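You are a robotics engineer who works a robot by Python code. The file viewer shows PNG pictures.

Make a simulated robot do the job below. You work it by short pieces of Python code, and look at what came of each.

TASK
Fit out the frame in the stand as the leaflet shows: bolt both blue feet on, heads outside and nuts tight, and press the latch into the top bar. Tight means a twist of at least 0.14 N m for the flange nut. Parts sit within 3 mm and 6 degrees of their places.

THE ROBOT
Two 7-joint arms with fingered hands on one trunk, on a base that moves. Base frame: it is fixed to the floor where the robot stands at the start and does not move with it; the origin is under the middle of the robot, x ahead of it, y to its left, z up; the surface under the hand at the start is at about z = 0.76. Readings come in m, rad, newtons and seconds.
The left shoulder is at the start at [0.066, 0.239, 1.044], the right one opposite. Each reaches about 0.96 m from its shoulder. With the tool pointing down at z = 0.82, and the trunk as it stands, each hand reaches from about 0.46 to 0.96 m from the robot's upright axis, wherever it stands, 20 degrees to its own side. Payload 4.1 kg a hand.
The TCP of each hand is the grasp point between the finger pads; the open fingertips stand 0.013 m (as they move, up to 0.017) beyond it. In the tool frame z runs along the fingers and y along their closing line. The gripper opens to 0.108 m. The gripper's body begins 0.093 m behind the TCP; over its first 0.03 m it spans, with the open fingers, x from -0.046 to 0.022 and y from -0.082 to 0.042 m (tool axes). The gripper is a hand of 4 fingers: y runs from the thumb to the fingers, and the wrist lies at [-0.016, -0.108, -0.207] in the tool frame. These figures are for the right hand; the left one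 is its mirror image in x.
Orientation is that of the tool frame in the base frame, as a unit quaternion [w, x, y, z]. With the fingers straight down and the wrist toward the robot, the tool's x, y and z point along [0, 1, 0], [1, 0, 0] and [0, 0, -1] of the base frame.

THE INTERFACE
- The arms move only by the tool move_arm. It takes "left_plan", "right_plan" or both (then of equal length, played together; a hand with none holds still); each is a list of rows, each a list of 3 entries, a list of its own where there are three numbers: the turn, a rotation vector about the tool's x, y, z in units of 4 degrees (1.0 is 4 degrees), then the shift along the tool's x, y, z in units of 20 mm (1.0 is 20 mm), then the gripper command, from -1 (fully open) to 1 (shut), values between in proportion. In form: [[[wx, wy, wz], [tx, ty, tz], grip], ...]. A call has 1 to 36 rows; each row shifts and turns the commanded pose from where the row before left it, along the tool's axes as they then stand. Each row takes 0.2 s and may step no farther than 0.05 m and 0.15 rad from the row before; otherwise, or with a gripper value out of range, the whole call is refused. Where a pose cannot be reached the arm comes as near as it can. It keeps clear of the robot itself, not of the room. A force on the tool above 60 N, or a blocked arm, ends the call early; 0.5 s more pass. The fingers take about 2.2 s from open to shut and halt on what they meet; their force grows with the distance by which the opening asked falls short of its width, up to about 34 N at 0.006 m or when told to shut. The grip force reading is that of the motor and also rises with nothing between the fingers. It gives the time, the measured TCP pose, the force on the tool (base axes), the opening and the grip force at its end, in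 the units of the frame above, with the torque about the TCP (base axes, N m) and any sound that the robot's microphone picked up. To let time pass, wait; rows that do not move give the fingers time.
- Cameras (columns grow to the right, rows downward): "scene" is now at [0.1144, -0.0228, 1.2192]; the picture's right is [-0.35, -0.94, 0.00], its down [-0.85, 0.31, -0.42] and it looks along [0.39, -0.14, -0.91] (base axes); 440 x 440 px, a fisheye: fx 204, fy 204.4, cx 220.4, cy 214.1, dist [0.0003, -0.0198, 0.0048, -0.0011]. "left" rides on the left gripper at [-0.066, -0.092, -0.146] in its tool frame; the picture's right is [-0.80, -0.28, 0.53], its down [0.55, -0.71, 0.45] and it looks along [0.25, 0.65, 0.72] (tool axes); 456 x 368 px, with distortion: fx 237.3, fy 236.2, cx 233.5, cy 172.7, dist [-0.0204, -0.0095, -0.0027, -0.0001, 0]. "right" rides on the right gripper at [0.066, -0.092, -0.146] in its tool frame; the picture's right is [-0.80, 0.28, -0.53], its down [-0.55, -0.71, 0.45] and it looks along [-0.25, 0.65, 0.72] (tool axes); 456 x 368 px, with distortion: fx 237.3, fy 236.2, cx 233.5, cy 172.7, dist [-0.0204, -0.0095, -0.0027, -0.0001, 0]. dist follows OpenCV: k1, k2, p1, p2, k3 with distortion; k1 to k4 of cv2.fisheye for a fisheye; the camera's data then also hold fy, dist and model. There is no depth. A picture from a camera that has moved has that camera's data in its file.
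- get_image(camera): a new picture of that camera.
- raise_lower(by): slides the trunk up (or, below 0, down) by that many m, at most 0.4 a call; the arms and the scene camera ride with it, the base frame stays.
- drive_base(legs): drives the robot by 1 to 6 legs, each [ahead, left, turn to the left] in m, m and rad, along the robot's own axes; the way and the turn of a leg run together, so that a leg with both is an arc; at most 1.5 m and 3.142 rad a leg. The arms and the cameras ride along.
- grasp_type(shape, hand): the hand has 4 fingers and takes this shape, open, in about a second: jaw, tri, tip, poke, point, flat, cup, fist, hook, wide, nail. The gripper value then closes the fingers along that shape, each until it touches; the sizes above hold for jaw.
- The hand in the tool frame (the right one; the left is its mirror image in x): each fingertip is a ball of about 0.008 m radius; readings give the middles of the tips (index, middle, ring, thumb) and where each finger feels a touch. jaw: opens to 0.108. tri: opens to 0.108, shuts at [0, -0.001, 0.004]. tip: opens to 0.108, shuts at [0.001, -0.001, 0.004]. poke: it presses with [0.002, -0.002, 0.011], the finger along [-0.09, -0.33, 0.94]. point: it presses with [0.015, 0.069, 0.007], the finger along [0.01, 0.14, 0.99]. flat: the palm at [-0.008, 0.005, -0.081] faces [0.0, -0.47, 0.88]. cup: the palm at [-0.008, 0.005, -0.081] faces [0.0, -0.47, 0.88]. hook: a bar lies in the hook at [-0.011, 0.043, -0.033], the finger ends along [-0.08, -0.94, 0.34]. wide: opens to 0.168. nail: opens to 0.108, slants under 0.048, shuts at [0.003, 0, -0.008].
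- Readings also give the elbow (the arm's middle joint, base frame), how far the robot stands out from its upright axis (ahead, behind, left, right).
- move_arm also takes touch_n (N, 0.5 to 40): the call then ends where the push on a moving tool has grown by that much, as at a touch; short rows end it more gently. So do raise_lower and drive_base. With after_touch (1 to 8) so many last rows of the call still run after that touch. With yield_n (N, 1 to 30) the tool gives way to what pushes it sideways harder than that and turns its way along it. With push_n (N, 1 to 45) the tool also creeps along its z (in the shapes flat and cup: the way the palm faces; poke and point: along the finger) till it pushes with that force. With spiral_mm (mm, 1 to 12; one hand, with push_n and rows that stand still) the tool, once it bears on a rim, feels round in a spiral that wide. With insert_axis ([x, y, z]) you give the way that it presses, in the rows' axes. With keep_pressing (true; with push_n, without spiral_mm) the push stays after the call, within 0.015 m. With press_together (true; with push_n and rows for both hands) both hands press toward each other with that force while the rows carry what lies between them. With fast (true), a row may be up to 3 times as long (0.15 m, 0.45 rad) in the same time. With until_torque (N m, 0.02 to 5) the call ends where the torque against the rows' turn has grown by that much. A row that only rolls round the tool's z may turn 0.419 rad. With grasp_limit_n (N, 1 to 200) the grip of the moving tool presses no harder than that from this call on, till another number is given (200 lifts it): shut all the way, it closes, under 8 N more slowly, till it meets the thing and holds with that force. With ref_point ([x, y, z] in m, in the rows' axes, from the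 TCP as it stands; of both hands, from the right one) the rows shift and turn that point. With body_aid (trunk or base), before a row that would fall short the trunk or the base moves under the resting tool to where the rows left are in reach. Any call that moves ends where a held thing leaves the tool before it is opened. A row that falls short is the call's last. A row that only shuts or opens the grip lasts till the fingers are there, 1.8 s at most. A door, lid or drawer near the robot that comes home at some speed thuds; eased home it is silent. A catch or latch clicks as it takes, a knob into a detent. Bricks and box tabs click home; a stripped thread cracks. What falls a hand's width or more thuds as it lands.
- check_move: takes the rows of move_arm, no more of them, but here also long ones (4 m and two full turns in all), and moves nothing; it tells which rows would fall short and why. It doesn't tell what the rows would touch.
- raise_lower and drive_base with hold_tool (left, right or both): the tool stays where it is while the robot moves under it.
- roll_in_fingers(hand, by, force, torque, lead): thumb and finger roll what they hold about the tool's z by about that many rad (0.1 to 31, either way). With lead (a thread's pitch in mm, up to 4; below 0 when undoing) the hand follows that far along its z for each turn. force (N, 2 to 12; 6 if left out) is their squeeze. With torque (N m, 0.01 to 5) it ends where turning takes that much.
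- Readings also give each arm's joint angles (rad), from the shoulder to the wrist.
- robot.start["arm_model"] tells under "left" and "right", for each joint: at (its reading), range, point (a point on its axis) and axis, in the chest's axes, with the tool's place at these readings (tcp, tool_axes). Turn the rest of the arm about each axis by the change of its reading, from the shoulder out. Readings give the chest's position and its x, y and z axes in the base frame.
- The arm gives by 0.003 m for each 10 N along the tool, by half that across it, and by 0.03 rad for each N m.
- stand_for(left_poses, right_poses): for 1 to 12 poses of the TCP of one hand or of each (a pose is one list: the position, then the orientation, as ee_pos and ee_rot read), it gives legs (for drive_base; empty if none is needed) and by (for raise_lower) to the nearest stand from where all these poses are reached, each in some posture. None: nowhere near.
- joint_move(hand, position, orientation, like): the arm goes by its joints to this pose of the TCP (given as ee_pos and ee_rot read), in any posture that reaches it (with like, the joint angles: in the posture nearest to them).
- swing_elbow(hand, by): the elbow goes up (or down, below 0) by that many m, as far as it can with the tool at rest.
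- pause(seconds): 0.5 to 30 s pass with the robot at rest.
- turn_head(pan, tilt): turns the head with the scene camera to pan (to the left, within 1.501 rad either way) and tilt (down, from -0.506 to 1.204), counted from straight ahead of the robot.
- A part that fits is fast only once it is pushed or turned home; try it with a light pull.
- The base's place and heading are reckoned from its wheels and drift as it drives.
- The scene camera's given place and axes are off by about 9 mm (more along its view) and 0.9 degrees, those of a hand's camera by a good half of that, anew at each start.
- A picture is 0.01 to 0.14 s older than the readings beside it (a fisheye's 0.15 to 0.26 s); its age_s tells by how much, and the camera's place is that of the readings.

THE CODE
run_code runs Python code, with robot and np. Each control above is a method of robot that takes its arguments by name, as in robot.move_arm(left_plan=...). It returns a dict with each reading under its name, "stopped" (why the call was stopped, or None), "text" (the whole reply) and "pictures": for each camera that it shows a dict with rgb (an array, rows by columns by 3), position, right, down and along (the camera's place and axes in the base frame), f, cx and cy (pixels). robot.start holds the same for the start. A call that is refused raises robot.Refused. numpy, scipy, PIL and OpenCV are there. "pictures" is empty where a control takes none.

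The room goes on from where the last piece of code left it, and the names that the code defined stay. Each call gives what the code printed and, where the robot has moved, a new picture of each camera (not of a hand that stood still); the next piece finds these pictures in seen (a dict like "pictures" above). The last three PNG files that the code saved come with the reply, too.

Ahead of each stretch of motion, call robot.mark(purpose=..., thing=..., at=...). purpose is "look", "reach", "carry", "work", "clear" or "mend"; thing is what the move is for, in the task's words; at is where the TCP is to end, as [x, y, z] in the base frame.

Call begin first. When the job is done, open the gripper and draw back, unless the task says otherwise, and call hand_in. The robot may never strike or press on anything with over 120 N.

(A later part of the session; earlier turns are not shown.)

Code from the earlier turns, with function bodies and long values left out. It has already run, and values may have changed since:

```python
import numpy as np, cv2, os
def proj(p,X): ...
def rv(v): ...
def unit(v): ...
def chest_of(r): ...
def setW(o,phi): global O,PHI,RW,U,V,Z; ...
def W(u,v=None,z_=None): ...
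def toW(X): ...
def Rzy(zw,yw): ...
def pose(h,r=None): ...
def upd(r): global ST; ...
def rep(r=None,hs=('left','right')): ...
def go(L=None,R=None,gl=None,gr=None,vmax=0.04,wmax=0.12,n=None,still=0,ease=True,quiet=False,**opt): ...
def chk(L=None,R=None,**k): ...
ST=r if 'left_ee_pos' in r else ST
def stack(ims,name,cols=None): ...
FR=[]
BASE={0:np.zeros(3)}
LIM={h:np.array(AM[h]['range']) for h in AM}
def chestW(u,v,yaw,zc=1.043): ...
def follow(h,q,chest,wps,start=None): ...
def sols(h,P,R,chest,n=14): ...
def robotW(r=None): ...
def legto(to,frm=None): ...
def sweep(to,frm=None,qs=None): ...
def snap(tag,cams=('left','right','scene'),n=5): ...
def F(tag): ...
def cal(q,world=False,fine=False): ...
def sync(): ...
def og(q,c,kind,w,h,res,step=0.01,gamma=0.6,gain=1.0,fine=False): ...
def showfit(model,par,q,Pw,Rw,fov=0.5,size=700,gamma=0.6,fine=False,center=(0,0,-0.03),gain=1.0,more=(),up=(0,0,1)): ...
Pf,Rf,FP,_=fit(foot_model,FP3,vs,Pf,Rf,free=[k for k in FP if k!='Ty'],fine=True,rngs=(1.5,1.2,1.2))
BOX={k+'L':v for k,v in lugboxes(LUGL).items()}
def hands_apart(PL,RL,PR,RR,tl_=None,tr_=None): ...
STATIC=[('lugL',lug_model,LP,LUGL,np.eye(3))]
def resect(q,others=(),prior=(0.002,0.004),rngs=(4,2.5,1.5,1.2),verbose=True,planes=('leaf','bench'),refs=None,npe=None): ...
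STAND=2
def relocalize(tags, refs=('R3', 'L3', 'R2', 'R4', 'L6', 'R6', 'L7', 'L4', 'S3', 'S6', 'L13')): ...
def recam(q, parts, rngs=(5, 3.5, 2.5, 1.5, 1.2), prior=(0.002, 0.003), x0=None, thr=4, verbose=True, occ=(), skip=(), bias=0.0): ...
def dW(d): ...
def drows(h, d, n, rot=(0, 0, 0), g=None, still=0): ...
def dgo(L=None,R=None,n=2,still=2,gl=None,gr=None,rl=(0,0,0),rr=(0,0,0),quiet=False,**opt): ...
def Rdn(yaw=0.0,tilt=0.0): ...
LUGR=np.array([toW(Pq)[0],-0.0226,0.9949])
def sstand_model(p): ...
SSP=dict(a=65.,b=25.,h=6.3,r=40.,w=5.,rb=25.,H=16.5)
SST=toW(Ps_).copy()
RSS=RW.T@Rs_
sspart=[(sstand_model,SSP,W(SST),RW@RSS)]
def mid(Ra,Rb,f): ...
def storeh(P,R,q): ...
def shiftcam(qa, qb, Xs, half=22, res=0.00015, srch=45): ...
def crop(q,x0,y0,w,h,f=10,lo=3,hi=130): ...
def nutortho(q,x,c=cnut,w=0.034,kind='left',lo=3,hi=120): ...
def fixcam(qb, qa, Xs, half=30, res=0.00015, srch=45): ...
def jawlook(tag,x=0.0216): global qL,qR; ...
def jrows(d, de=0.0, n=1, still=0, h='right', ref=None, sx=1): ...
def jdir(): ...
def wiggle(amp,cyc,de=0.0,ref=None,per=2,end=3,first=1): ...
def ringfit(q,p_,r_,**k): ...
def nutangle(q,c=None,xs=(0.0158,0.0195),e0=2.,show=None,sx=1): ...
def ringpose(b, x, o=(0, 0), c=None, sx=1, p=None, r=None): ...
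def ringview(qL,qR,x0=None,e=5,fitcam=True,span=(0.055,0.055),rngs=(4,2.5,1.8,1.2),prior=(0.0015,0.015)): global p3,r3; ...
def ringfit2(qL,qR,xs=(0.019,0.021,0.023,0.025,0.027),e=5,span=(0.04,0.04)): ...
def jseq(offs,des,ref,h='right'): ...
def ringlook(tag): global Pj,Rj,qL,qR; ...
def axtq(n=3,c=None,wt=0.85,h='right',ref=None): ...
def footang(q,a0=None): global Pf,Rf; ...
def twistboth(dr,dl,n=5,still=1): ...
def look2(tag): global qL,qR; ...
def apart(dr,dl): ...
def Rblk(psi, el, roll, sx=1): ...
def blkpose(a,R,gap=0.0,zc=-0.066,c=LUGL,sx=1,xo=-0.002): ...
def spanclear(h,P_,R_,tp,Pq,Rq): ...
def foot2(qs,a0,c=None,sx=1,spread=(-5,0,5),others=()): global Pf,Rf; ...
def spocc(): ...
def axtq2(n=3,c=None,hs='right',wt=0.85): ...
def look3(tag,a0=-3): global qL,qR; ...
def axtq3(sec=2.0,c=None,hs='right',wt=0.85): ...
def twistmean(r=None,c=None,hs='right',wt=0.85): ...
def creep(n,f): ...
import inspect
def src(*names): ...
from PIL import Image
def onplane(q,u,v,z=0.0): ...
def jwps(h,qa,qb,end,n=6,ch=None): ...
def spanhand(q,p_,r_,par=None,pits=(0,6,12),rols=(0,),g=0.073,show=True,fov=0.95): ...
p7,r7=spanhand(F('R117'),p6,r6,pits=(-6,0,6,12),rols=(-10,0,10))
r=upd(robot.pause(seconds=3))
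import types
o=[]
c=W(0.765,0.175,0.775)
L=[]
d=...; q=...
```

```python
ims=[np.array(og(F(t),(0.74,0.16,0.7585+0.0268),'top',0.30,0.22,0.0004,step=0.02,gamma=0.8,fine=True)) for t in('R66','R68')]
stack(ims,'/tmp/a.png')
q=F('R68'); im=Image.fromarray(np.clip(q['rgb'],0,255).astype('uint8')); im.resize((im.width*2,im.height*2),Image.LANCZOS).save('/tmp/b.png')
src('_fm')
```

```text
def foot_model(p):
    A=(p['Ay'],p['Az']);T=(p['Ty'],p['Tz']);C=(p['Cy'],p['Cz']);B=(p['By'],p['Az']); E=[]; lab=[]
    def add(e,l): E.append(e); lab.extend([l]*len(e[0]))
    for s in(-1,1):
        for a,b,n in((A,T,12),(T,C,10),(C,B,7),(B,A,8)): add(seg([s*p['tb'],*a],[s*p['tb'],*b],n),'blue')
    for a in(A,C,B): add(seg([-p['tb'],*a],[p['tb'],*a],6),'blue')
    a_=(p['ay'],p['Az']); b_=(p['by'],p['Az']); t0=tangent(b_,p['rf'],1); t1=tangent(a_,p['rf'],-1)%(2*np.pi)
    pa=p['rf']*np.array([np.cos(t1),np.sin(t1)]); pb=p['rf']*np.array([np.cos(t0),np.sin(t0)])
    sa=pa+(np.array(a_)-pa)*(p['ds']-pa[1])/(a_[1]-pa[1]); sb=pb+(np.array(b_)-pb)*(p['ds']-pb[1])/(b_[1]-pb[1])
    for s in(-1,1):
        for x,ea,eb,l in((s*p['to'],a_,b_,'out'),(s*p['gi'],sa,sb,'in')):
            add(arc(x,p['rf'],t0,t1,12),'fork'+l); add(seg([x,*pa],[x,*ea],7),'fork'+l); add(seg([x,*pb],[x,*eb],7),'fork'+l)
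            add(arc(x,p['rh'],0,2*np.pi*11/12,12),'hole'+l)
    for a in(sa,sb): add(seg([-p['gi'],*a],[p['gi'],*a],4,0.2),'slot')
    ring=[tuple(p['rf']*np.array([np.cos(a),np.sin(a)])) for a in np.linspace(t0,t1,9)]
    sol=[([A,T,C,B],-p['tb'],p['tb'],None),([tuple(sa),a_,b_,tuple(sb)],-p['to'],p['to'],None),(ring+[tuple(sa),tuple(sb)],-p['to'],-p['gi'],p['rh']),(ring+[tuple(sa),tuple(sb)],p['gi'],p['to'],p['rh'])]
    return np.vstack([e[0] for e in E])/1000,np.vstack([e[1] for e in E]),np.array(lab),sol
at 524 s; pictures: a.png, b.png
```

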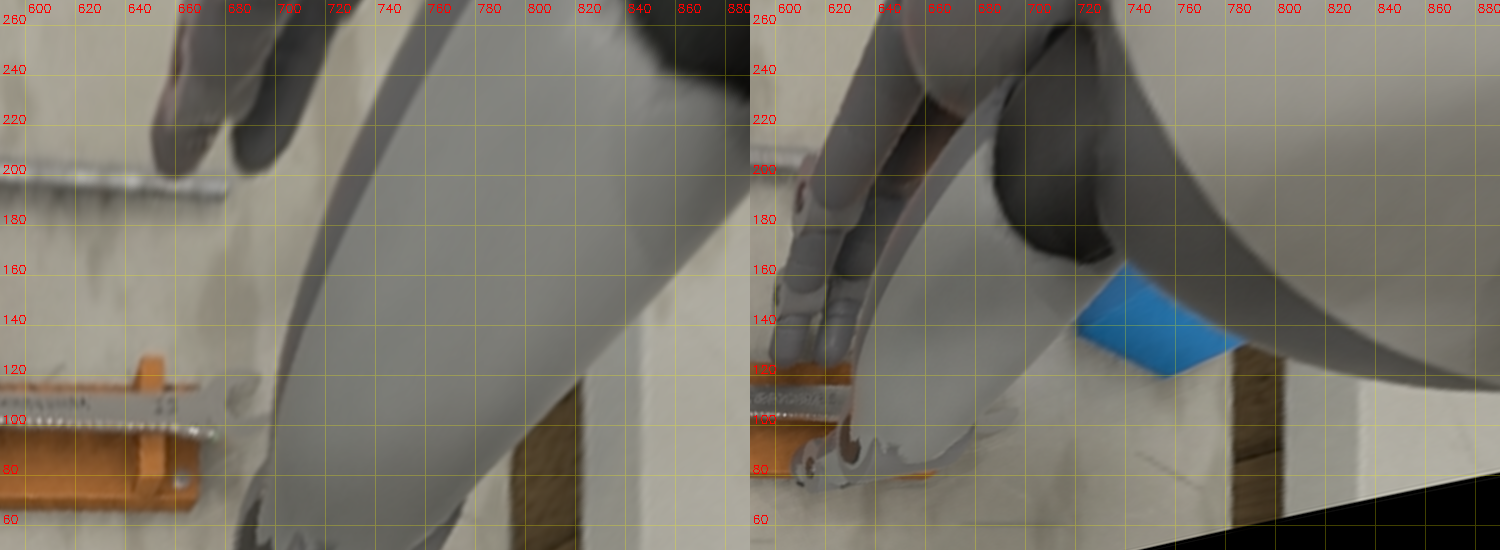

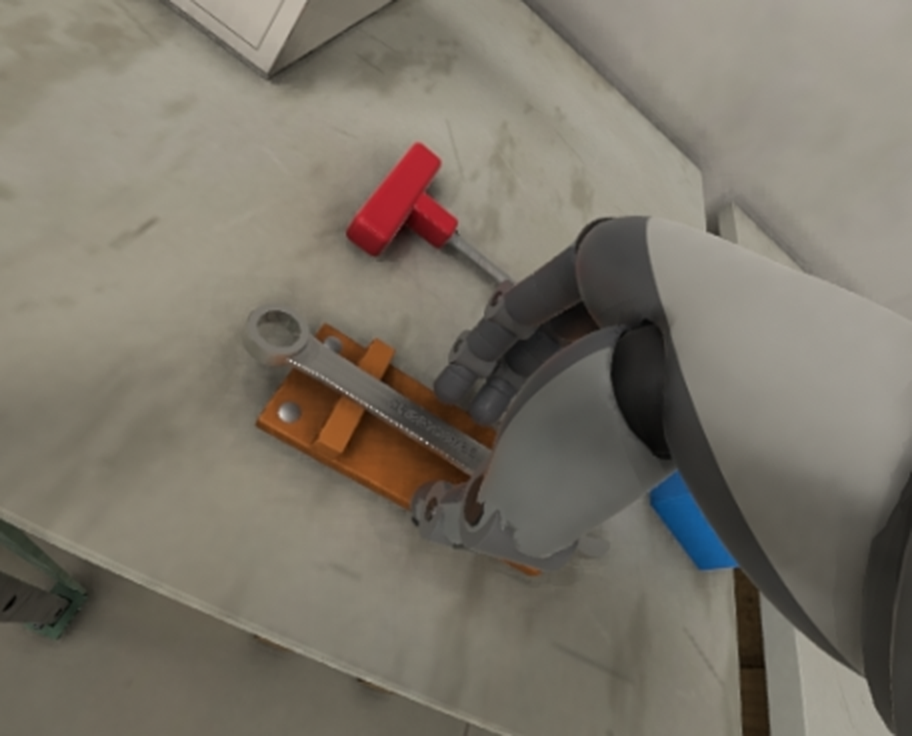

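```python
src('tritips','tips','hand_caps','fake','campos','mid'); print(LIM['right'].round(2).tolist()); print(BOX)
for t in ('L14','L15'): 
    s=F(t)['st']; print(t,s['left_shape'],s['left_fingertips'],s['right_fingertips'],s.get('left_touch'),s.get('right_touch'))
```

```text
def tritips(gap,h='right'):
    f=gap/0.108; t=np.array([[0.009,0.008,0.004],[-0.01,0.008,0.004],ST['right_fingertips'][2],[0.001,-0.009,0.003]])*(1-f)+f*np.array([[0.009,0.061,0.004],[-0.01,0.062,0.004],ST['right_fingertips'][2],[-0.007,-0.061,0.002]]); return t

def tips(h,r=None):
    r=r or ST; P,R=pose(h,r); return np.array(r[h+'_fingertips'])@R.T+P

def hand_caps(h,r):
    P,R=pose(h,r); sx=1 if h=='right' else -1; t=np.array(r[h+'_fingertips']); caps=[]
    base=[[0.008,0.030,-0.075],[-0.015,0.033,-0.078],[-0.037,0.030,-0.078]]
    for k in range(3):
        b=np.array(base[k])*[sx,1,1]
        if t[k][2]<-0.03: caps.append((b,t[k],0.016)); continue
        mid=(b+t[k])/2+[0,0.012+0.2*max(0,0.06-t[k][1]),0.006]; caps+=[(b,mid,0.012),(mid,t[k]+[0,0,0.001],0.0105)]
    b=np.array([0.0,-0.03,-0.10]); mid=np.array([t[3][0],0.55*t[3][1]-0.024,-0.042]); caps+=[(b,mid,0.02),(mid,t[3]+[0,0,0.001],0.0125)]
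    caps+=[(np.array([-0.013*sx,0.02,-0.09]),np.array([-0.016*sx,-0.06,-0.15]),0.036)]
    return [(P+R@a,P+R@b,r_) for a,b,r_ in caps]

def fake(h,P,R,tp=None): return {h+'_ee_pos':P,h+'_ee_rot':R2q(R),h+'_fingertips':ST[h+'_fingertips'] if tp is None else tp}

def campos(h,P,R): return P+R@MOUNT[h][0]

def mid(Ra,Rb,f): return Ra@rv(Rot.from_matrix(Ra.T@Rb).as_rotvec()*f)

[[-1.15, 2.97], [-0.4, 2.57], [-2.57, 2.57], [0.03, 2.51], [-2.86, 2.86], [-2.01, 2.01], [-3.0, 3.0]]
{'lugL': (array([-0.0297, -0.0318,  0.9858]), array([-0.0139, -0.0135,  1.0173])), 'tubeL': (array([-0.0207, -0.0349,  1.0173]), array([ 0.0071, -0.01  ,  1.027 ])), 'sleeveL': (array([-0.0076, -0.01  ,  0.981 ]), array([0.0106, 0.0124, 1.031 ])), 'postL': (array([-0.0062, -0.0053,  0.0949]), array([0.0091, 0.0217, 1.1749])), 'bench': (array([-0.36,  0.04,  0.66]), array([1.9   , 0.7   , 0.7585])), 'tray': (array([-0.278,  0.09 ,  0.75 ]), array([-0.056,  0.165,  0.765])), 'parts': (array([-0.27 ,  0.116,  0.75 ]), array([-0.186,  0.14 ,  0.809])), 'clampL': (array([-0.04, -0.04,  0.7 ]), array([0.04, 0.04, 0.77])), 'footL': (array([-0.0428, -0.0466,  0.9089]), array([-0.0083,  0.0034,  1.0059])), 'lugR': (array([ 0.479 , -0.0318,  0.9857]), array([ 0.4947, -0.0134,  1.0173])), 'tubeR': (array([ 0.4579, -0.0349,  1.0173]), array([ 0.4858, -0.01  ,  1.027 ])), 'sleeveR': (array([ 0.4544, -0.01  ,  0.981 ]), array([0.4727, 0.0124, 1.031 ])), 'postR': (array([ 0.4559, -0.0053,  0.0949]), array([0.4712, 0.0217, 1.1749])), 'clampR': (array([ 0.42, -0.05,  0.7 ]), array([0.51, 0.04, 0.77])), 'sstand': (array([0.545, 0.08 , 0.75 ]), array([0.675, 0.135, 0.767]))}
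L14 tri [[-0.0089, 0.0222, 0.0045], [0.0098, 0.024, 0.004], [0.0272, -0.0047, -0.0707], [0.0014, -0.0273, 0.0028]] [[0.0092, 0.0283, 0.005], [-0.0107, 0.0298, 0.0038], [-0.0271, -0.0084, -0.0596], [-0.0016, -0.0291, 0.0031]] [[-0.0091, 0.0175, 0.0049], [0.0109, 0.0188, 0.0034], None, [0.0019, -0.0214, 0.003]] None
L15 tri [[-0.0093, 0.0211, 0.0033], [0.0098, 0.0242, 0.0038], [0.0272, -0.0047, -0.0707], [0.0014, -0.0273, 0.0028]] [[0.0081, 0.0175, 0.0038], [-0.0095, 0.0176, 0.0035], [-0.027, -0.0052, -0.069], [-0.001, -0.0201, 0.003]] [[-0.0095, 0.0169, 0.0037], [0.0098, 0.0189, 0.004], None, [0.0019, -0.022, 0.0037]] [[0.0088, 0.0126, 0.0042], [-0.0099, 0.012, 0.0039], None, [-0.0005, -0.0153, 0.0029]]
at 524 s; pictures: none, as the robot has not moved
```

```python
def TT(gap,h):
    f=gap/0.108; t=np.array([[0.009,0.008,0.004],[-0.01,0.008,0.004],[-0.027,-0.004,-0.071],[0.001,-0.009,0.003]])*(1-f)+f*np.array([[0.009,0.061,0.004],[-0.01,0.062,0.004],[-0.027,-0.008,-0.06],[-0.007,-0.061,0.002]])
    return t*([-1,1,1] if h=='left' else [1,1,1])
def frame(z_,y_):
    z_=unit(np.array(z_,float)); y_=np.array(y_,float); y_=unit(y_-z_*(y_@z_)); return np.c_[np.cross(y_,z_),y_,z_]
def giver(Pf,Rf,tau=0,zf=-0.041):
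    t=np.radians(tau); r=frame([np.cos(t),0,-np.sin(t)],[0,1,0]); return Pf+Rf@(np.array([-0.001,0.0065,zf])-r@[0,0,0.0036]),Rf@r
def taker(Pf,Rf,al=25,s=1,pad=(0,-0.002,-0.0575),back=0):
    a=np.radians(al); r=frame([0,np.cos(a),np.sin(a)],[s,0,0]); return Pf+Rf@(np.array(pad)-r@[0,0,0.0036+back]),Rf@r
Pf0,Rf0=W(LUGR),RW
for tau in (-10,0,15,25):
    for s in (1,-1):
        print(tau,s,[ (al,hands_apart(*taker(Pf0,Rf0,al,s,pad=(0,0,-0.061)),*giver(Pf0,Rf0,tau),tl_=TT(0.04,'left'),tr_=TT(0.034,'right'))) for al in (25,35,45)])
FOOT2=(W(0.7764,0.2186,0.7585+0.0134),RW@np.c_[[0,0,-1.],[-1,0,0],[0,1,0]]); print(np.linalg.det(FOOT2[1]))
for st in ((0.3,-0.5,0),(0.45,-0.5,0),(0.6,-0.5,0)):
    for zc in (1.1,1.17):
        ch=chestW(*st,zc); o=[]
        for tau in (0,15):
            s=sols('right',*giver(*FOOT2,tau),ch,8); o.append((tau,s[0][1],s[0][2],s[0][4].tolist(),s[0][5].tolist()) if s else (tau,None))
        print(st,zc,o)
```

```text
-10 1 [(25, (-0.0065, 'th0-th0')), (35, (-0.0023, 'th1-th0')), (45, (0.0007, 'th1-th0'))]
-10 -1 [(25, (-0.013, 'f1-th0')), (35, (-0.009, 'f1-th0')), (45, (-0.0056, 'f1-th0'))]
0 1 [(25, (0.0011, 'th1-th0')), (35, (0.0042, 'th1-th0')), (45, (0.0064, 'th1-th1'))]
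0 -1 [(25, (-0.0056, 'f1-th0')), (35, (-0.002, 'f1-th0')), (45, (0.0007, 'f1-th0'))]
15 1 [(25, (0.0092, 'th1-th1')), (35, (0.0099, 'th1-th1')), (45, (0.0099, 'th1-th1'))]
15 -1 [(25, (0.0049, 'f1-th0')), (35, (0.0054, 'f1-th1')), (45, (0.005, 'f1-th1'))]
25 1 [(25, (0.0115, 'f3-th1')), (35, (0.011, 'f3-th1')), (45, (0.0108, 'f3-th1'))]
25 -1 [(25, (0.008, 'f1-th1')), (35, (0.0075, 'f1-th1')), (45, (0.0072, 'f1-th1'))]
1.0
(0.3, -0.5, 0) 1.1 [(0, np.float64(0.34), np.float64(0.072), [0.95, 0.91, -0.55, 0.83, 1.73, -1.67, -1.56], [0.78, -0.14, 1.01]), (15, None)]
(0.3, -0.5, 0) 1.17 [(0, np.float64(0.49), np.float64(0.072), [1.05, 0.84, -0.94, 0.53, 2.0, -1.52, -1.8], [0.75, -0.11, 1.09]), (15, None)]
(0.45, -0.5, 0) 1.1 [(0, np.float64(0.67), np.float64(0.072), [0.97, 0.96, -0.85, 1.29, 1.9, -1.34, -1.2], [0.94, -0.14, 1.02]), (15, np.float64(0.42), np.float64(0.068), [1.13, 0.8, -0.97, 0.88, 2.02, -1.59, -1.25], [0.88, -0.09, 1.04])]
(0.45, -0.5, 0) 1.17 [(0, np.float64(0.71), np.float64(0.072), [0.9, 0.87, -0.84, 1.18, 1.84, -1.3, -1.3], [0.92, -0.14, 1.05]), (15, np.float64(0.37), np.float64(0.068), [1.04, 0.64, -0.75, 0.67, 1.76, -1.64, -1.37], [0.84, -0.08, 1.06])]
(0.6, -0.5, 0) 1.1 [(0, np.float64(0.45), np.float64(0.072), [0.82, 0.57, -0.45, 1.45, 1.41, -1.55, -0.89], [0.99, -0.12, 0.91]), (15, np.float64(0.63), np.float64(0.068), [1.18, 0.71, -1.07, 1.1, 2.03, -1.38, -0.98], [0.99, -0.07, 1.03])]
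(0.6, -0.5, 0) 1.17 [(0, np.float64(0.62), np.float64(0.072), [0.8, 0.58, -0.59, 1.35, 1.44, -1.39, -0.99], [0.99, -0.13, 0.98]), (15, np.float64(0.54), np.float64(0.068), [1.02, 0.55, -0.81, 0.97, 1.75, -1.47, -1.05], [0.96, -0.08, 1.03])]
at 524 s; pictures: none, as the robot has not moved
```

```python
def best(h,P,R,ch,n=8):
    s=sols(h,P,R,ch,n)
    return (float(s[0][1]),float(s[0][2]),s[0][3],s[0][4].tolist(),s[0][5].tolist()) if s else None
ch=chestW(0.48,-0.48,0,1.15)
Rflat=np.c_[[0,0,-1.],[0,1,0],[1,0,0]]
for yaw in (0,-20):
    for tilt in (0,-25,-50):     # about the foot's y axis: right hand from above -> from the right
        Rh=RW@rv([0,0,np.radians(yaw)])@rv([0,np.radians(-tilt),0])@Rflat; Ph=W(0.62,-0.12,0.93)
        print(yaw,tilt,'xf',(RW.T@Rh[:,0]).round(2),'R',best('right',*giver(Ph,Rh,15),ch),'\n      L',best('left',*taker(Ph,Rh,30,1),ch))
for st in ((0.25,-0.55,0),(0.4,-0.55,0),(0.55,-0.58,0)):
    ch=chestW(*st,1.17)
    print(st,'L at lug',best('left',*taker(W(LUGR),RW,30,1),ch))
    for nm,y in (('y+v',[0,1,0]),('y up',[0,0,1]),('y dn',[0,0.3,-1])):
        print('    R ins',nm,best('right',W(LUGR+[0.03,0,0]),Rzy([-1,0,0],y),ch))
    print('    L nut',best('left',W(-0.084,0.127,0.787),Rdn(-30,0),ch))
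```

```text
0 0 xf [ 0.  0. -1.] R None 
      L (0.09, 0.127, 'wr-lugR', [-0.15, -0.13, -1.32, 2.43, -0.69, -1.64, -2.83], [0.32, -0.46, 0.78])
0 -25 xf [-0.42 -0.   -0.91] R None 
      L (0.05, -0.029, 'up-top', [1.71, 0.05, -1.45, 2.3, -2.19, 1.96, 1.82], [0.38, -0.03, 1.19])
0 -50 xf [-0.77  0.   -0.64] R None 
      L None
-20 0 xf [ 0.  0. -1.] R None 
      L None
-20 -25 xf [-0.4   0.14 -0.91] R None 
      L (0.05, 0.09, 'wr-lugR', [-0.02, -0.32, -1.17, 2.44, -0.61, -1.96, 2.76], [0.39, -0.4, 0.8])
-20 -50 xf [-0.72  0.26 -0.64] R None 
      L None
(0.25, -0.55, 0) L at lug (0.47, 0.039, 'wr-lugR', [0.85, 0.07, -1.58, 1.36, -1.39, -1.1, 0.27], [0.05, -0.19, 0.91])
    R ins y+v (0.56, 0.075, 'wr-lugR', [0.97, 1.55, -1.53, 1.8, -2.3, -0.75, -1.01], [0.85, -0.34, 1.21])
    R ins y up (0.3, 0.069, 'wr-lugR', [0.34, 0.27, 0.57, 1.52, 2.42, -1.71, -0.96], [0.6, -0.32, 0.84])
    R ins y dn (0.46, 0.075, 'wr-lugR', [0.52, 1.52, -0.59, 2.05, 2.31, -0.84, 1.74], [0.86, -0.37, 1.17])
    L nut (0.83, 0.065, 'wr-lugL', [0.51, 0.86, -0.52, 1.69, 0.97, -1.05, 0.06], [-0.25, -0.29, 0.97])
(0.4, -0.55, 0) L at lug (0.8, 0.039, 'wr-lugR', [0.48, 0.4, -1.22, 1.7, -1.75, -0.75, 0.33], [0.05, -0.28, 0.86])
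    R ins y+v (0.22, 0.075, 'wr-lugR', [0.15, 0.9, -0.5, 2.29, 0.94, -0.22, 1.51], [0.93, -0.4, 0.93])
    R ins y up (0.43, 0.069, 'wr-lugR', [0.27, 0.27, 0.16, 1.7, 2.43, -1.35, -1.2], [0.74, -0.34, 0.83])
    R ins y dn (0.23, 0.075, 'wr-lugR', [0.4, 0.89, -0.28, 2.28, 1.55, -1.19, 2.41], [0.92, -0.32, 0.96])
    L nut (1.08, 0.065, 'wr-lugL', [0.57, 1.11, -0.61, 1.43, 1.41, -0.87, -0.31], [-0.16, -0.3, 1.04])
(0.55, -0.58, 0) L at lug (0.7, 0.039, 'wr-lugR', [0.54, 0.8, -1.26, 1.81, -1.8, -0.85, 0.66], [0.07, -0.31, 0.94])
    R ins y+v (0.63, 0.075, 'wr-lugR', [1.15, 0.94, -1.67, 1.89, -1.27, -0.61, -2.13], [1.02, -0.2, 1.11])
    R ins y up (0.49, 0.069, 'wr-lugR', [1.08, 0.72, -1.44, 1.34, -2.37, -1.25, -2.47], [0.96, -0.17, 1.06])
    R ins y dn (0.33, 0.075, 'wr-lugR', [0.54, 0.33, -0.35, 2.18, 1.11, -1.5, 2.53], [0.88, -0.28, 0.87])
    L nut None
at 524 s; pictures: none, as the robot has not moved
```

```python
import time as _t
t0=_t.time()
ch=chestW(-0.2,-0.52,0,1.17)
for yaw in (20,0,-20):
    for tilt in (15,0,-25):
        Rh=RW@rv([0,0,np.radians(yaw)])@rv([0,np.radians(-tilt),0])@Rflat; Ph=W(-0.17,0.03,0.92)
        print(yaw,tilt,'xf',(RW.T@Rh[:,0]).round(2),'R',best('right',*giver(Ph,Rh,15),ch,5),'\n      L+',best('left',*taker(Ph,Rh,30,1),ch,10),'\n      L-',best('left',*taker(Ph,Rh,30,-1),ch,5))
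print('bolt',best('right',W(-0.1935,0.1274,0.808),Rdn(20,0),ch)); print(_t.time()-t0)
```

```text
20 15 xf [ 0.24  0.09 -0.97] R (0.29, 0.022, 'fore-lugL', [1.04, 0.61, -1.17, 2.23, 0.59, -1.59, 1.32], [0.17, -0.1, 1.04]) 
      L+ (0.26, 0.16, 'wr-bench', [0.36, 0.4, -1.14, 2.26, -0.41, -1.42, -1.87], [-0.55, -0.3, 0.84]) 
      L- (0.52, 0.117, 'wr-bench', [0.16, 0.28, -0.86, 1.55, -2.18, -1.2, 2.48], [-0.52, -0.37, 0.8])
20 0 xf [ 0.  0. -1.] R (0.26, 0.016, 'fore-postL', [1.3, 0.86, -1.49, 2.26, 0.66, -1.06, 1.66], [0.23, -0.1, 1.16]) 
      L+ (0.23, 0.165, 'wr-lugL', [0.4, 0.27, -1.07, 2.28, -0.33, -1.72, -2.17], [-0.5, -0.28, 0.83]) 
      L- (0.78, 0.139, 'wr-bench', [0.15, 0.38, -0.86, 1.73, -2.08, -0.96, 2.2], [-0.56, -0.37, 0.81])
20 -25 xf [-0.4  -0.14 -0.91] R (0.31, -0.02, 'wr-postL', [0.49, 0.25, -0.36, 2.2, 0.78, -1.54, 0.86], [0.11, -0.24, 0.86]) 
      L+ (0.43, 0.146, 'wr-lugL', [1.98, 0.35, -1.93, 2.08, -2.1, 1.37, 1.93], [-0.38, -0.08, 1.33]) 
      L- (0.54, 0.166, 'wr-lugL', [0.02, 0.32, -0.68, 1.98, -1.8, -0.41, 1.54], [-0.54, -0.42, 0.8])
0 15 xf [ 0.26  0.   -0.97] R (0.32, 0.013, 'fore-top', [1.73, 0.64, -1.87, 2.2, 0.81, -1.28, 2.15], [0.11, -0.06, 1.27]) 
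      L+ (0.26, 0.139, 'wr-bench', [1.15, 0.88, -1.9, 2.26, -0.39, -1.01, -1.04], [-0.66, -0.13, 1.1]) 
      L- (0.15, 0.095, 'wr-bench', [-0.19, -0.26, -0.01, 1.84, 2.44, -0.77, -2.19], [-0.34, -0.49, 0.8])
0 0 xf [ 0.  0. -1.] R (0.12, 0.049, 'fore-lugL', [0.61, 0.13, -0.65, 2.15, 0.16, -1.89, 1.05], [0.05, -0.2, 0.87]) 
      L+ (0.14, 0.165, 'wr-bench', [0.55, 0.64, -1.12, 2.38, 0.03, -1.35, -2.14], [-0.63, -0.23, 0.91]) 
      L- (0.39, 0.115, 'wr-bench', [0.35, 0.63, -0.98, 1.7, -2.07, -0.93, 2.61], [-0.63, -0.3, 0.87])
0 -25 xf [-0.42 -0.   -0.91] R (0.23, 0.015, 'fore-lugL', [0.6, 0.55, -0.75, 2.28, 0.46, -1.33, 1.53], [0.2, -0.21, 0.91]) 
      L+ (0.1, 0.177, 'wr-lugL', [0.96, 0.63, -1.36, 2.41, 0.27, -1.79, -2.08], [-0.59, -0.13, 1.01]) 
      L- (0.59, 0.157, 'wr-bench', [0.37, 0.74, -0.9, 1.92, -1.88, -0.5, 2.17], [-0.67, -0.3, 0.9])
-20 15 xf [ 0.24 -0.09 -0.97] R (0.31, -0.005, 'up-top', [1.49, 0.57, -1.57, 2.1, 0.9, -1.7, 2.23], [0.11, -0.05, 1.18]) 
      L+ (0.49, 0.117, 'wr-bench', [1.27, 1.01, -1.93, 2.03, -0.78, -0.39, -0.74], [-0.68, -0.14, 1.15]) 
      L- (0.11, 0.058, 'wr-bench', [-0.02, -0.29, 0.19, 1.78, 2.11, -1.02, -1.64], [-0.34, -0.43, 0.8])
-20 0 xf [ 0.  0. -1.] R (0.2, 0.019, 'fore-lugL', [1.08, 0.57, -1.21, 2.19, 0.53, -1.81, 2.06], [0.15, -0.1, 1.04]) 
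      L+ (0.34, 0.146, 'wr-bench', [1.52, 0.97, -2.16, 2.17, -0.39, -0.58, -1.11], [-0.65, -0.11, 1.22]) 
      L- (0.49, 0.071, 'wr-bench', [0.04, 0.14, -0.12, 1.85, 2.37, -0.71, -1.88], [-0.49, -0.4, 0.79])
-20 -25 xf [-0.4   0.14 -0.91] R (0.27, 0.048, 'wr-lugL', [0.46, 0.18, -0.65, 2.24, 0.02, -1.65, 1.48], [0.08, -0.25, 0.84]) 
      L+ (0.04, 0.192, 'wr-bench', [0.37, 0.16, -0.6, 2.33, 0.15, -1.76, 2.97], [-0.47, -0.28, 0.83]) 
      L- (0.22, 0.124, 'wr-bench', [0.88, 0.95, -1.4, 1.74, -2.05, -0.81, 2.79], [-0.7, -0.18, 1.05])
bolt (0.37, 0.018, 'fore-lugL', [0.54, -0.03, -0.45, 1.69, 0.05, -1.52, 0.31], [-0.01, -0.23, 0.85])
4.473293781280518
at 524 s; pictures: none, as the robot has not moved
```

```python
ch=chestW(-0.25,-0.6,0,1.17)
for Ph in (W(-0.2,-0.03,0.92),W(-0.15,-0.08,0.88)):
  for yaw,tilt in ((20,0),(20,15),(0,15),(35,0),(20,-20)):
        Rh=RW@rv([0,0,np.radians(yaw)])@rv([0,np.radians(-tilt),0])@Rflat
        print(toW(Ph),yaw,tilt,'R',best('right',*giver(Ph,Rh,15),ch,5),'\n      L+',best('left',*taker(Ph,Rh,30,1),ch,10),'\n      L-',best('left',*taker(Ph,Rh,30,-1),ch,5))
print('bolt',best('right',W(-0.1935,0.1274,0.808),Rdn(20,0),ch))
for st in ((0.4,-0.55,0),(0.56,-0.58,0)):
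    print(st,'L- at lug',best('left',*taker(W(LUGR),RW,30,-1),chestW(*st,1.17),12))
```

```text
[-0.2  -0.03  0.92] 20 0 R (0.33, 0.087, 'fore-lugL', [0.66, 0.37, -0.62, 2.18, 0.56, -1.67, 0.89], [0.08, -0.26, 0.9]) 
      L+ (0.31, 0.217, 'wr-lugL', [0.41, 0.2, -1.03, 2.2, -0.33, -1.69, -2.22], [-0.53, -0.36, 0.83]) 
      L- (0.8, 0.186, 'wr-bench', [0.38, 0.44, -1.12, 1.65, -1.83, -1.2, 2.09], [-0.62, -0.37, 0.85])
[-0.2  -0.03  0.92] 20 15 R (0.31, 0.091, 'fore-lugL', [1.14, 0.72, -1.27, 2.21, 0.65, -1.44, 1.37], [0.15, -0.18, 1.09]) 
      L+ (0.34, 0.204, 'wr-bench', [0.31, 0.27, -1.04, 2.18, -0.41, -1.37, -2.0], [-0.56, -0.39, 0.82]) 
      L- (0.54, 0.169, 'wr-bench', [0.43, 0.35, -1.19, 1.45, -1.86, -1.47, 2.36], [-0.58, -0.35, 0.84])
[-0.2  -0.03  0.92] 0 15 R (0.36, 0.093, 'fore-postL', [1.29, 0.67, -1.41, 2.15, 0.69, -1.59, 1.77], [0.12, -0.16, 1.12]) 
      L+ (0.33, 0.178, 'wr-bench', [1.4, 0.78, -2.13, 2.18, -0.4, -1.02, -0.77], [-0.65, -0.17, 1.16]) 
      L- (0.23, 0.143, 'wr-bench', [0.43, 0.48, -1.09, 1.47, -2.01, -1.21, 2.77], [-0.63, -0.35, 0.86])
[-0.2  -0.03  0.92] 35 0 R (0.38, 0.075, 'fore-postL', [1.79, 0.91, -2.13, 2.13, 0.46, -0.38, 1.88], [0.15, -0.19, 1.31]) 
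      L+ (0.16, 0.194, 'wr-lugL', [0.39, 0.01, -1.05, 2.05, -0.55, -1.85, -2.12], [-0.46, -0.37, 0.82]) 
      L- (0.65, 0.194, 'wr-lugL', [0.3, 0.25, -1.06, 1.58, -1.89, -1.31, 1.87], [-0.55, -0.4, 0.81])
[-0.2  -0.03  0.92] 20 -20 R (0.41, 0.048, 'wr-lugL', [1.56, 1.03, -1.95, 2.1, 0.27, -0.32, 2.25], [0.21, -0.21, 1.25]) 
      L+ (0.18, 0.204, 'wr-lugL', [1.66, 0.48, -1.93, 2.33, 0.67, -1.63, -1.07], [-0.51, -0.13, 1.23]) 
      L- (0.65, 0.212, 'wr-bench', [0.19, 0.39, -0.84, 1.87, -1.77, -0.66, 1.66], [-0.61, -0.44, 0.82])
[-0.15 -0.08  0.88] 20 0 R (0.11, 0.086, 'wr-lugL', [0.34, -0.01, -0.33, 2.29, 0.27, -1.89, 0.37], [-0.03, -0.38, 0.82]) 
      L+ (0.34, 0.206, 'wr-lugL', [0.32, 0.11, -1.19, 2.1, -0.49, -1.67, -2.14], [-0.49, -0.4, 0.81]) 
      L- (0.64, 0.206, 'wr-clampL', [0.15, 0.24, -0.98, 1.57, -2.16, -1.08, 2.18], [-0.55, -0.45, 0.8])
[-0.15 -0.08  0.88] 20 15 R (0.2, 0.116, 'wr-lugL', [0.53, 0.41, -0.77, 2.31, 0.3, -1.8, 0.79], [0.1, -0.31, 0.87]) 
      L+ (0.42, 0.212, 'wr-lugL', [0.49, 0.32, -1.41, 2.1, -0.5, -1.5, -1.6], [-0.57, -0.33, 0.85]) 
      L- (0.49, 0.187, 'wr-clampL', [0.33, 0.2, -1.2, 1.33, -2.0, -1.51, 2.37], [-0.53, -0.39, 0.81])
[-0.15 -0.08  0.88] 0 15 R (0.08, 0.119, 'wr-lugL', [0.36, -0.11, -0.52, 2.13, -0.3, -1.93, 0.47], [-0.08, -0.38, 0.82]) 
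      L+ (0.35, 0.196, 'wr-bench', [1.34, 0.57, -2.16, 2.16, -0.38, -1.23, -0.76], [-0.59, -0.15, 1.11]) 
      L- (0.24, 0.174, 'wr-bench', [0.31, 0.34, -1.06, 1.4, -2.18, -1.22, 2.76], [-0.58, -0.39, 0.82])
[-0.15 -0.08  0.88] 35 0 R (0.19, 0.069, 'wr-lugL', [1.31, 1.09, -1.7, 2.32, 0.59, -0.68, 1.44], [0.25, -0.23, 1.18]) 
      L+ (0.26, 0.191, 'wr-lugL', [0.17, -0.14, -1.12, 1.91, -0.79, -1.7, -2.15], [-0.4, -0.46, 0.8]) 
      L- (0.53, 0.194, 'wr-clampL', [0.3, 0.16, -1.22, 1.45, -1.92, -1.48, 1.86], [-0.51, -0.41, 0.81])
[-0.15 -0.08  0.88] 20 -20 R (0.25, 0.04, 'wr-lugL', [1.19, 1.17, -1.67, 2.27, 0.37, -0.45, 1.9], [0.28, -0.26, 1.17]) 
      L+ (0.24, 0.191, 'wr-lugL', [2.22, -0.03, -2.31, 2.28, 0.84, -1.12, -0.44], [-0.28, -0.22, 1.35]) 
      L- (0.72, 0.21, 'wr-lugL', [0.28, 0.38, -1.15, 1.79, -1.74, -0.96, 1.62], [-0.6, -0.41, 0.82])
bolt (0.41, 0.035, 'fore-lugL', [0.67, 0.01, -0.29, 1.45, 0.15, -1.4, 0.18], [-0.05, -0.27, 0.89])
(0.4, -0.55, 0) L- at lug (0.1, 0.039, 'wr-lugR', [0.32, -0.3, -0.87, 1.02, -1.91, -1.75, -2.74], [0.31, -0.36, 0.83])
(0.56, -0.58, 0) L- at lug (0.21, 0.039, 'wr-lugR', [0.34, 0.13, -0.97, 1.41, -1.62, -1.75, -2.79], [0.31, -0.36, 0.82])
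at 524 s; pictures: none, as the robot has not moved
```

```python
A_=np.array([0.5,-0.5,0.0]); rw=robotW(); print(rw)
ch=chest_of(ST); qR=np.array(ST['right_joint angles']); qL=np.array(ST['left_joint angles'])
P,R=pose('right')
wr=[(P+dW([0.01,-0.015,0.06]),R),(W(0.06,-0.18,0.2),Rdn(25,0)),(W(0.13,-0.215,0.23),Rdn(20,0))]
fr=follow('right',qR,ch,wr)
for x in fr: print(x)
chk(R=wr,vmax=0.025)
chu=(ch[0]+[0,0,0.49],ch[1])
zc0=ST['chest position'][2]; ST['chest position'][2]=zc0+0.49
sweep(A_,qs={'right':fr[-1][0],'left':qL}); ST['chest position'][2]=zc0
```

```text
[-0.0933 -0.5878  0.0174]
(array([ 0.35,  0.65, -1.28,  1.91, -0.04, -0.96,  1.  ]), np.float64(0.0), (np.float64(0.096), 'wr-postL'), (array([ 0.34, -0.37,  0.36]), array([ 0.04, -0.22,  0.3 ])))
(array([ 0.25,  0.93, -1.19,  2.33, -0.02, -1.14,  1.07]), np.float64(0.0), (np.float64(0.114), 'wr-postL'), (array([ 0.43, -0.41,  0.42]), array([ 0.12, -0.27,  0.41])))
(array([ 0.1 ,  1.15, -1.1 ,  2.47, -0.07, -1.08,  1.16]), np.float64(0.0), (np.float64(0.179), 'wr-postL'), (array([ 0.48, -0.46,  0.48]), array([ 0.18, -0.31,  0.44])))
14 rows: every row is in reach
[-0.09 -0.59] 0.02 [-0.22 -0.17  0.91] 0.285 wr-lugL [ 0.13 -0.22  0.72] 0.179 wr-clampL
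[ 0.01 -0.57] 0.01 [-0.12 -0.16  0.91] 0.205 wr-lugL [ 0.23 -0.2   0.72] 0.21 wr-clampR
[ 0.1  -0.56] 0.01 [-0.02 -0.14  0.91] 0.142 wr-lugL [ 0.33 -0.19  0.72] 0.146 wr-clampR
[ 0.2  -0.54] 0.01 [ 0.08 -0.13  0.91] 0.115 wr-lugL [ 0.43 -0.17  0.72] 0.115 wr-clampR
[ 0.3  -0.53] 0.01 [ 0.18 -0.11  0.91] 0.139 wr-lugL [ 0.53 -0.16  0.72] 0.107 wr-clampR
[ 0.4  -0.51] 0.0 [ 0.28 -0.1   0.91] 0.187 fore-lugL [ 0.63 -0.15  0.72] 0.139 wr-clampR
[ 0.5 -0.5] 0.0 [ 0.38 -0.08  0.91] 0.152 wr-lugR [ 0.73 -0.13  0.72] 0.159 wr-bench
at 524 s; pictures: scene
```

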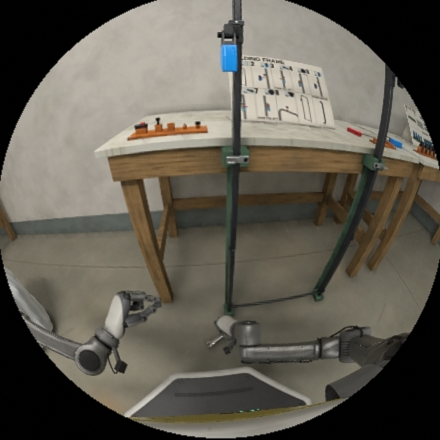

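```python
wr=[(P+dW([0.01,-0.015,0.06]),R),(W(0.07,-0.175,0.17),Rdn(25,0)),(W(0.16,-0.195,0.21),Rdn(18,0))]
robot.mark(purpose='mend',thing='spanner',at=W(0.6145,0.114,0.78).tolist())
r=go(R=wr,vmax=0.025)
if not r['stopped']:
    r=upd(robot.raise_lower(by=0.4)); print(r['stopped'],r.get('right_touch'))
if not r['stopped']:
    r=upd(robot.raise_lower(by=0.09)); rep(r)
snap('119',('right',),4); p8,r8=spanhand(F('R119'),p7,r7,pits=(0,5),show=False)
```

```text
t 527.4 stopped: None
  right W [ 0.16   -0.1951  0.2115] z [-0.006 -0.002 -1.   ] y [-0.306  0.952 -0.001] F [ 0.1  0.1 -0.9] T [0.02 0.03 0.02] gap 0.0059 gf 9.4 q [0.086, 1.201, -1.066, 2.384, -0.049, -0.965, 1.201]
  * right_touch [[-0.003, 0.0071, -0.0003], None, None, [0.001, -0.006, -0.0021]]
  * right joints allow a turn about the tool's z of [1.222, -1.396]
None [[-0.0022, 0.0069, -0.0003], None, None, [0.0008, -0.0062, -0.003]]
t 534.8 stopped: None
  left W [-0.2187 -0.1685  0.9098] z [ 0.67   0.541 -0.509] y [-0.056  0.72   0.691] F [ 0.1 -0.5  0.3] T [ 0.03 -0.05 -0.01] gap 0.0004 gf 10.2 q [0.709, 1.246, -1.761, 2.365, -1.299, -1.112, 2.674]
  right W [ 0.1592 -0.1931  0.7012] z [-0.004 -0.004 -1.   ] y [-0.31   0.951 -0.003] F [ 0.6  0.7 -0.4] T [-0.    0.05 -0.04] gap 0.0058 gf 9.2 q [0.087, 1.197, -1.07, 2.382, -0.051, -0.967, 1.201]
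  * right_touch [[-0.0015, 0.0074, -0.0011], None, None, [0.0012, -0.0063, -0.0017]]
score 96.6 jaw [0.0737 0.0005 0.0138] grip pt [ 0.0023 -0.0011 -0.0011] axis [0.979 0.022 0.204] normal [ 0.2    0.126 -0.972] W jaw [ 0.0899 -0.216   0.6893] ring [ 0.2316 -0.1735  0.7193]
at 535 s; pictures: scene, right, left
```

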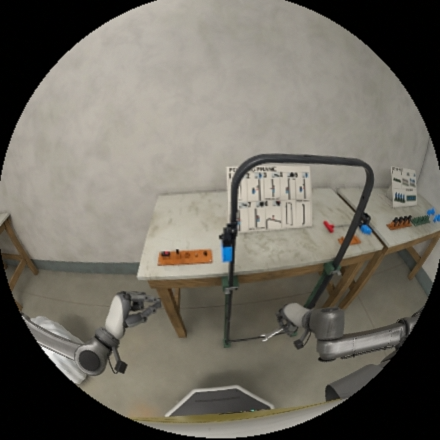

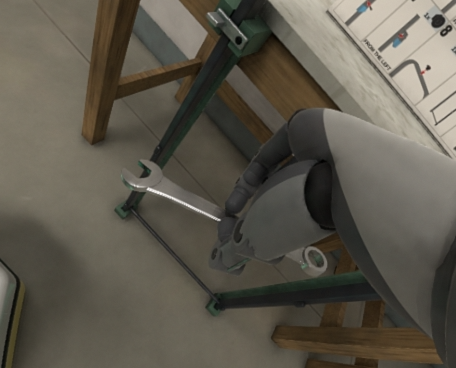

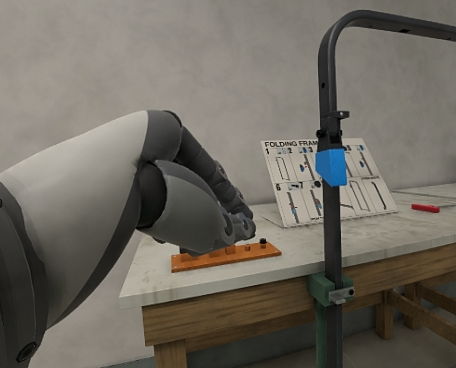

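```python
Rsp_=RW@np.c_[[0,0,1.],[0,1,0],[-1,0,0]]; Rh_=Rsp_@r8.T
def handfor(jawW,Rs,p_,r_): 
    R=Rs@r_.T; return W(jawW)-R@p_,R
hov=handfor([0.5415,0.1135,0.7785+0.035],Rsp_,p8,r8)
robot.mark(purpose='mend',thing='spanner',at=handfor([0.5415,0.1135,0.7785],Rsp_,p8,r8)[0].tolist())
r=upd(robot.drive_base(legs=[[float(x) for x in legto(A_)]])); print(r['stopped'],r.get('right_touch'),robotW())
if not r['stopped']:
    P,R=pose('right')
    wr=[(W(0.745,-0.075,0.79),mid(R,Rh_,0.3)),(W(0.70,0.02,0.835),mid(R,Rh_,0.7)),(hov[0]+dW([0.015,-0.02,0.012]),Rh_),hov]
    r=go(R=wr,vmax=0.028,still=1)
STAND+=1; BASE[STAND]=BASE[STAND-1].copy(); sync()
snap('120',('right','scene','left'),3)
```

```text
None [[-0.0022, 0.0071, -0.0003], None, None, [0.0001, -0.0058, -0.002]] [ 0.5015 -0.5065 -0.0146]
t 543.2 stopped: None
  right W [0.6176 0.1153 0.8118] z [-0.204  0.12  -0.972] y [-0.024  0.992  0.127] F [-0.6 -0.3 -1.6] T [ 0.07 -0.    0.01] gap 0.0066 gf 9.5 q [0.71, 0.81, -1.077, 2.091, 0.279, -1.218, 1.438]
  * right_touch [[-0.0014, 0.006, -0.0012], None, None, [0.001, -0.0056, -0.0021]]
  * right joints allow a turn about the tool's z of [1.571, -1.047]
robot in W [ 0.5015 -0.5065 -0.0146]
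at 543 s; pictures: scene, right, left
```

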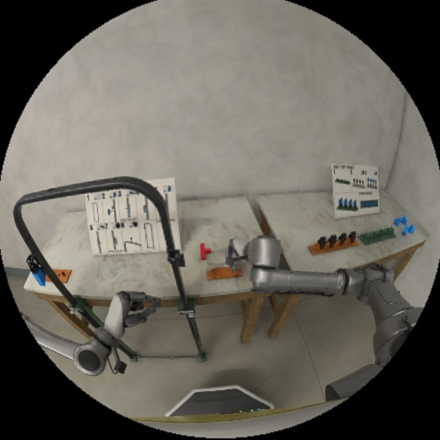

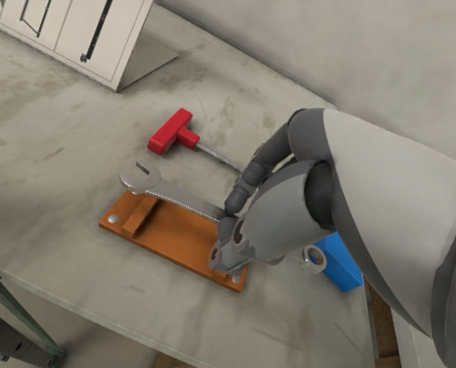

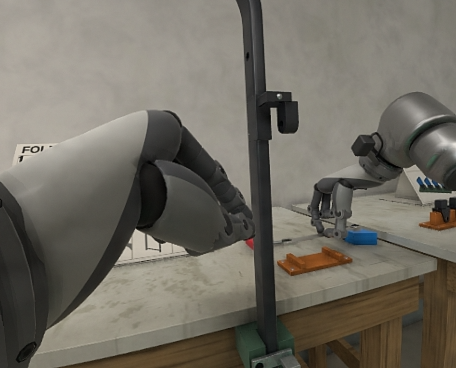

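```python
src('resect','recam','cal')
relocalize(['R120','S120'],refs=('R3','R2','R64','R66','R67','R68','S3'))
print(STATIC and len(STATIC), [ (p[0].__name__) for p in STATIC])
p8,r8=spanhand(F('R120'),p8,r8,pits=(0,4),show=False)
stack([showfit(sstand_model,SSP,F('R120'),sspart[0][2],sspart[0][3],fov=0.8,size=800,fine=True,center=(0,0,0))],'/tmp/a.png')
```

```text
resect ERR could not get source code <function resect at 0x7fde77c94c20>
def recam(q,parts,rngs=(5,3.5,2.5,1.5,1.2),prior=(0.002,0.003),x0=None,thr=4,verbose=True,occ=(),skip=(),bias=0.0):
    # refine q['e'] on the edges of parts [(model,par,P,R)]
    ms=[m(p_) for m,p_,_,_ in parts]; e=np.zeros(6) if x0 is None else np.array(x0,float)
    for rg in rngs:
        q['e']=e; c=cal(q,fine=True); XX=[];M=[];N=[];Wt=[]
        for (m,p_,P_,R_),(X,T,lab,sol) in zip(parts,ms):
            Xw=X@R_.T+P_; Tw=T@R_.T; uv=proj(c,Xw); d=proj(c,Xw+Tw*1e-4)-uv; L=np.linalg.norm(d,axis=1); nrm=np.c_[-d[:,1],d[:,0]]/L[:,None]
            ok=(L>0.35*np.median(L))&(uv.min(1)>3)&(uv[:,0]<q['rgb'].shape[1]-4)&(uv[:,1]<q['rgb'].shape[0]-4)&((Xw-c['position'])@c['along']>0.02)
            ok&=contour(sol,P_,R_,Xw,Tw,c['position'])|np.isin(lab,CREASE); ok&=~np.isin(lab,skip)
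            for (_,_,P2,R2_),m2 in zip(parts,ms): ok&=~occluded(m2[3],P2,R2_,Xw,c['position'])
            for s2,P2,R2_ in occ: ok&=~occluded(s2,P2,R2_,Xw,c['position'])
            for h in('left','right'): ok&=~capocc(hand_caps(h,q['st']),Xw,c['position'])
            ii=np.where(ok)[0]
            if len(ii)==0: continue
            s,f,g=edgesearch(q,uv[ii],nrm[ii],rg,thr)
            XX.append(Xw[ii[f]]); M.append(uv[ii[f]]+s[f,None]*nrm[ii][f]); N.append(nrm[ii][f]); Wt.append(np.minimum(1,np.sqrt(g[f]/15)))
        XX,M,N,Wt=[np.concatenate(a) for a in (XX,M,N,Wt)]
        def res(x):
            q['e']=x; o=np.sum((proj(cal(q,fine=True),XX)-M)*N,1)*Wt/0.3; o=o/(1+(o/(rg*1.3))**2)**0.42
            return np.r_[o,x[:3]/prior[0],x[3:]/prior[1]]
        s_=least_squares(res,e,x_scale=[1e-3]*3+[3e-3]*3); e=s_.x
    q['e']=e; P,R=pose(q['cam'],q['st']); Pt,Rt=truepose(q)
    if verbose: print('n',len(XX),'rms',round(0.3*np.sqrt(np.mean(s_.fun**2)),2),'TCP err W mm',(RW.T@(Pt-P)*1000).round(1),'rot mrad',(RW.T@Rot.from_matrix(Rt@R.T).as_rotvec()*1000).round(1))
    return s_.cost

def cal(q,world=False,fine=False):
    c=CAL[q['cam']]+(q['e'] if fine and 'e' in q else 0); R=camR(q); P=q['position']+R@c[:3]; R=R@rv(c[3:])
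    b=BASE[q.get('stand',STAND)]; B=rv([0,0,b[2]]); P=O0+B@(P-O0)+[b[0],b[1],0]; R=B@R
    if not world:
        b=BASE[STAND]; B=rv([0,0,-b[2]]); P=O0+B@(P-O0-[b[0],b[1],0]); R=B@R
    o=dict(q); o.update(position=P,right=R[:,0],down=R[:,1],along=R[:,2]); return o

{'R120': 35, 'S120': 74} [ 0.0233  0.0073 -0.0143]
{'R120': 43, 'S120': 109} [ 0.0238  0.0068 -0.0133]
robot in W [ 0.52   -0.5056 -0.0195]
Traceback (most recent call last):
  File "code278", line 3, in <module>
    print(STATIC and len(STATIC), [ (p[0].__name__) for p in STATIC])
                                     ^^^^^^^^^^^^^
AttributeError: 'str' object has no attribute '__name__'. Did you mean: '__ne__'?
at 543 s; pictures: none, as the robot has not moved
```

```python
print(STATIC if len(str(STATIC))<600 else str(STATIC)[:600]); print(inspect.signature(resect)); print(len(sspart),toW(sspart[0][2]),SST,RSS if 'RSS' in globals() else None)
q=F('R120')
def SSpart(): return [(sstand_model,sspart[0][1],W(SST),RW@RSS)]
recam(q,SSpart(),prior=(0.004,0.004))
p8,r8=spanhand(q,p8,r8,pits=(0,4),show=False)
stack([showfit(*SSpart()[0][:2],q,*SSpart()[0][2:],fov=0.8,size=800,fine=True,center=(0,0,0))],'/tmp/a.png')
```

```text
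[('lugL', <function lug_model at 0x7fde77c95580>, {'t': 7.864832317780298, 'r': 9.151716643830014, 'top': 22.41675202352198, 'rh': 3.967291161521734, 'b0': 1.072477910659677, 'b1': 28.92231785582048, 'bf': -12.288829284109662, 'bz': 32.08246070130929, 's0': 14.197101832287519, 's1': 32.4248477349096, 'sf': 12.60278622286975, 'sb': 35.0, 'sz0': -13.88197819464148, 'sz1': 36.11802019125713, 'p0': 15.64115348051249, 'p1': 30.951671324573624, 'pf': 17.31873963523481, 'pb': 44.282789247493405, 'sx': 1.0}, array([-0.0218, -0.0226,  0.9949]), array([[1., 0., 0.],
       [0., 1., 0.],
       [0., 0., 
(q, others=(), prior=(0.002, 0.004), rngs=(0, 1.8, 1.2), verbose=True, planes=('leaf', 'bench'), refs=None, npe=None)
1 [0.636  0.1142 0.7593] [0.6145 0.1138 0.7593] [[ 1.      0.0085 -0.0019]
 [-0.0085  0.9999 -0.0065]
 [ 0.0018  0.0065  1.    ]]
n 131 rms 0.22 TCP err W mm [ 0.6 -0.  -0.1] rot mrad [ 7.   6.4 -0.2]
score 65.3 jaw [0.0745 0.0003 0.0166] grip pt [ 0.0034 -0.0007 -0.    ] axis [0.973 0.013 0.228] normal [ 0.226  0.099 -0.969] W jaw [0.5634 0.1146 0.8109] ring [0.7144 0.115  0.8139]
at 543 s; pictures: a.png
```

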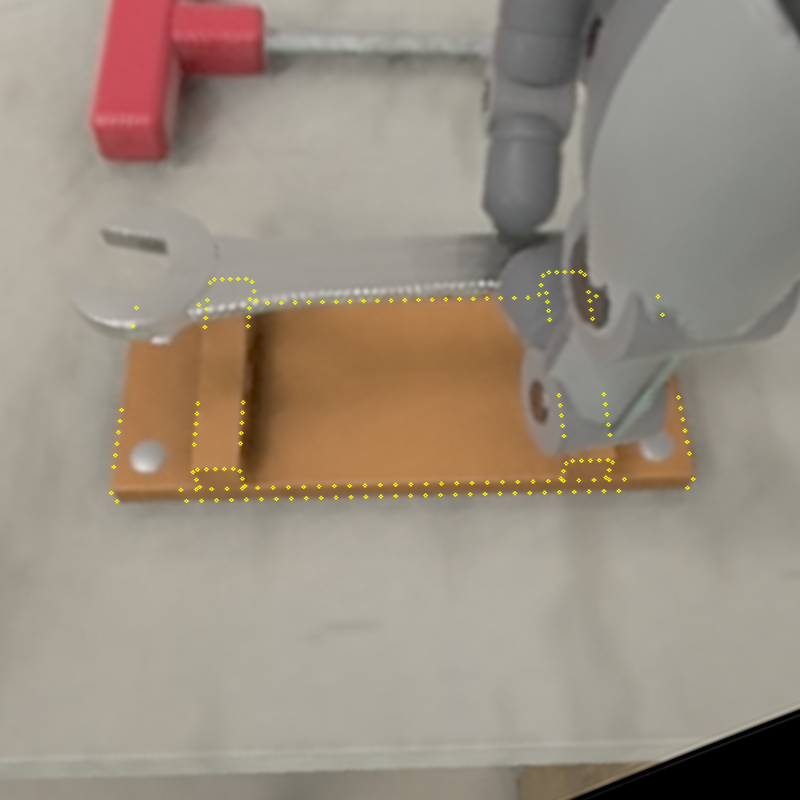

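```python
robot.mark(purpose='mend',thing='spanner',at=W(0.616,0.114,0.778).tolist())
rows=drows('right',[-0.018,-0.0007,-0.012],2)+drows('right',[-0.004,0,-0.017],3)
r=upd(robot.move_arm(right_plan=rows))
r=dgo(R=[0,0,-0.009],n=5,still=0,touch_n=1.5)
snap('121',('right','left'),3); q=F('R121'); recam(q,SSpart(),prior=(0.004,0.004)); p8,r8=spanhand(q,p8,r8,pits=(0,-4),show=True)
```

```text
t 545.9 stopped: stopped in row 3 (right hand): the force on the tool changed by as much as was asked; the commanded pose now lies on the row's line, as far along as the tool got
  right W [0.6149 0.1144 0.7793] z [-0.203  0.121 -0.972] y [-0.019  0.992  0.127] F [-1.  -0.3 -0.4] T [0.01 0.02 0.02] gap 0.007 gf 9.1 q [0.691, 0.735, -1.121, 2.016, 0.206, -1.199, 1.457]
  * right_touch [[-0.0009, 0.0064, -0.0008], None, None, [0.0008, -0.0057, -0.002]]
  * right joints allow a turn about the tool's z of [1.047, -6.283]
  * stopped in row 3 (right hand) the force on the tool changed by as much as was asked; the commanded pose now lies on the row's line, as far along as the tool got
n 105 rms 0.19 TCP err W mm [ 1.2  1.8 -0.6] rot mrad [ 2.2  0.3 -1.8]
score 76.1 jaw [ 0.0748 -0.0014  0.0106] grip pt [ 0.0027 -0.0016 -0.0012] axis [0.987 0.003 0.161] normal [ 0.157  0.21  -0.965] W jaw [0.5407 0.1129 0.7832] ring [0.6915 0.1158 0.777 ]
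at 546 s; pictures: scene, right, a.png
```

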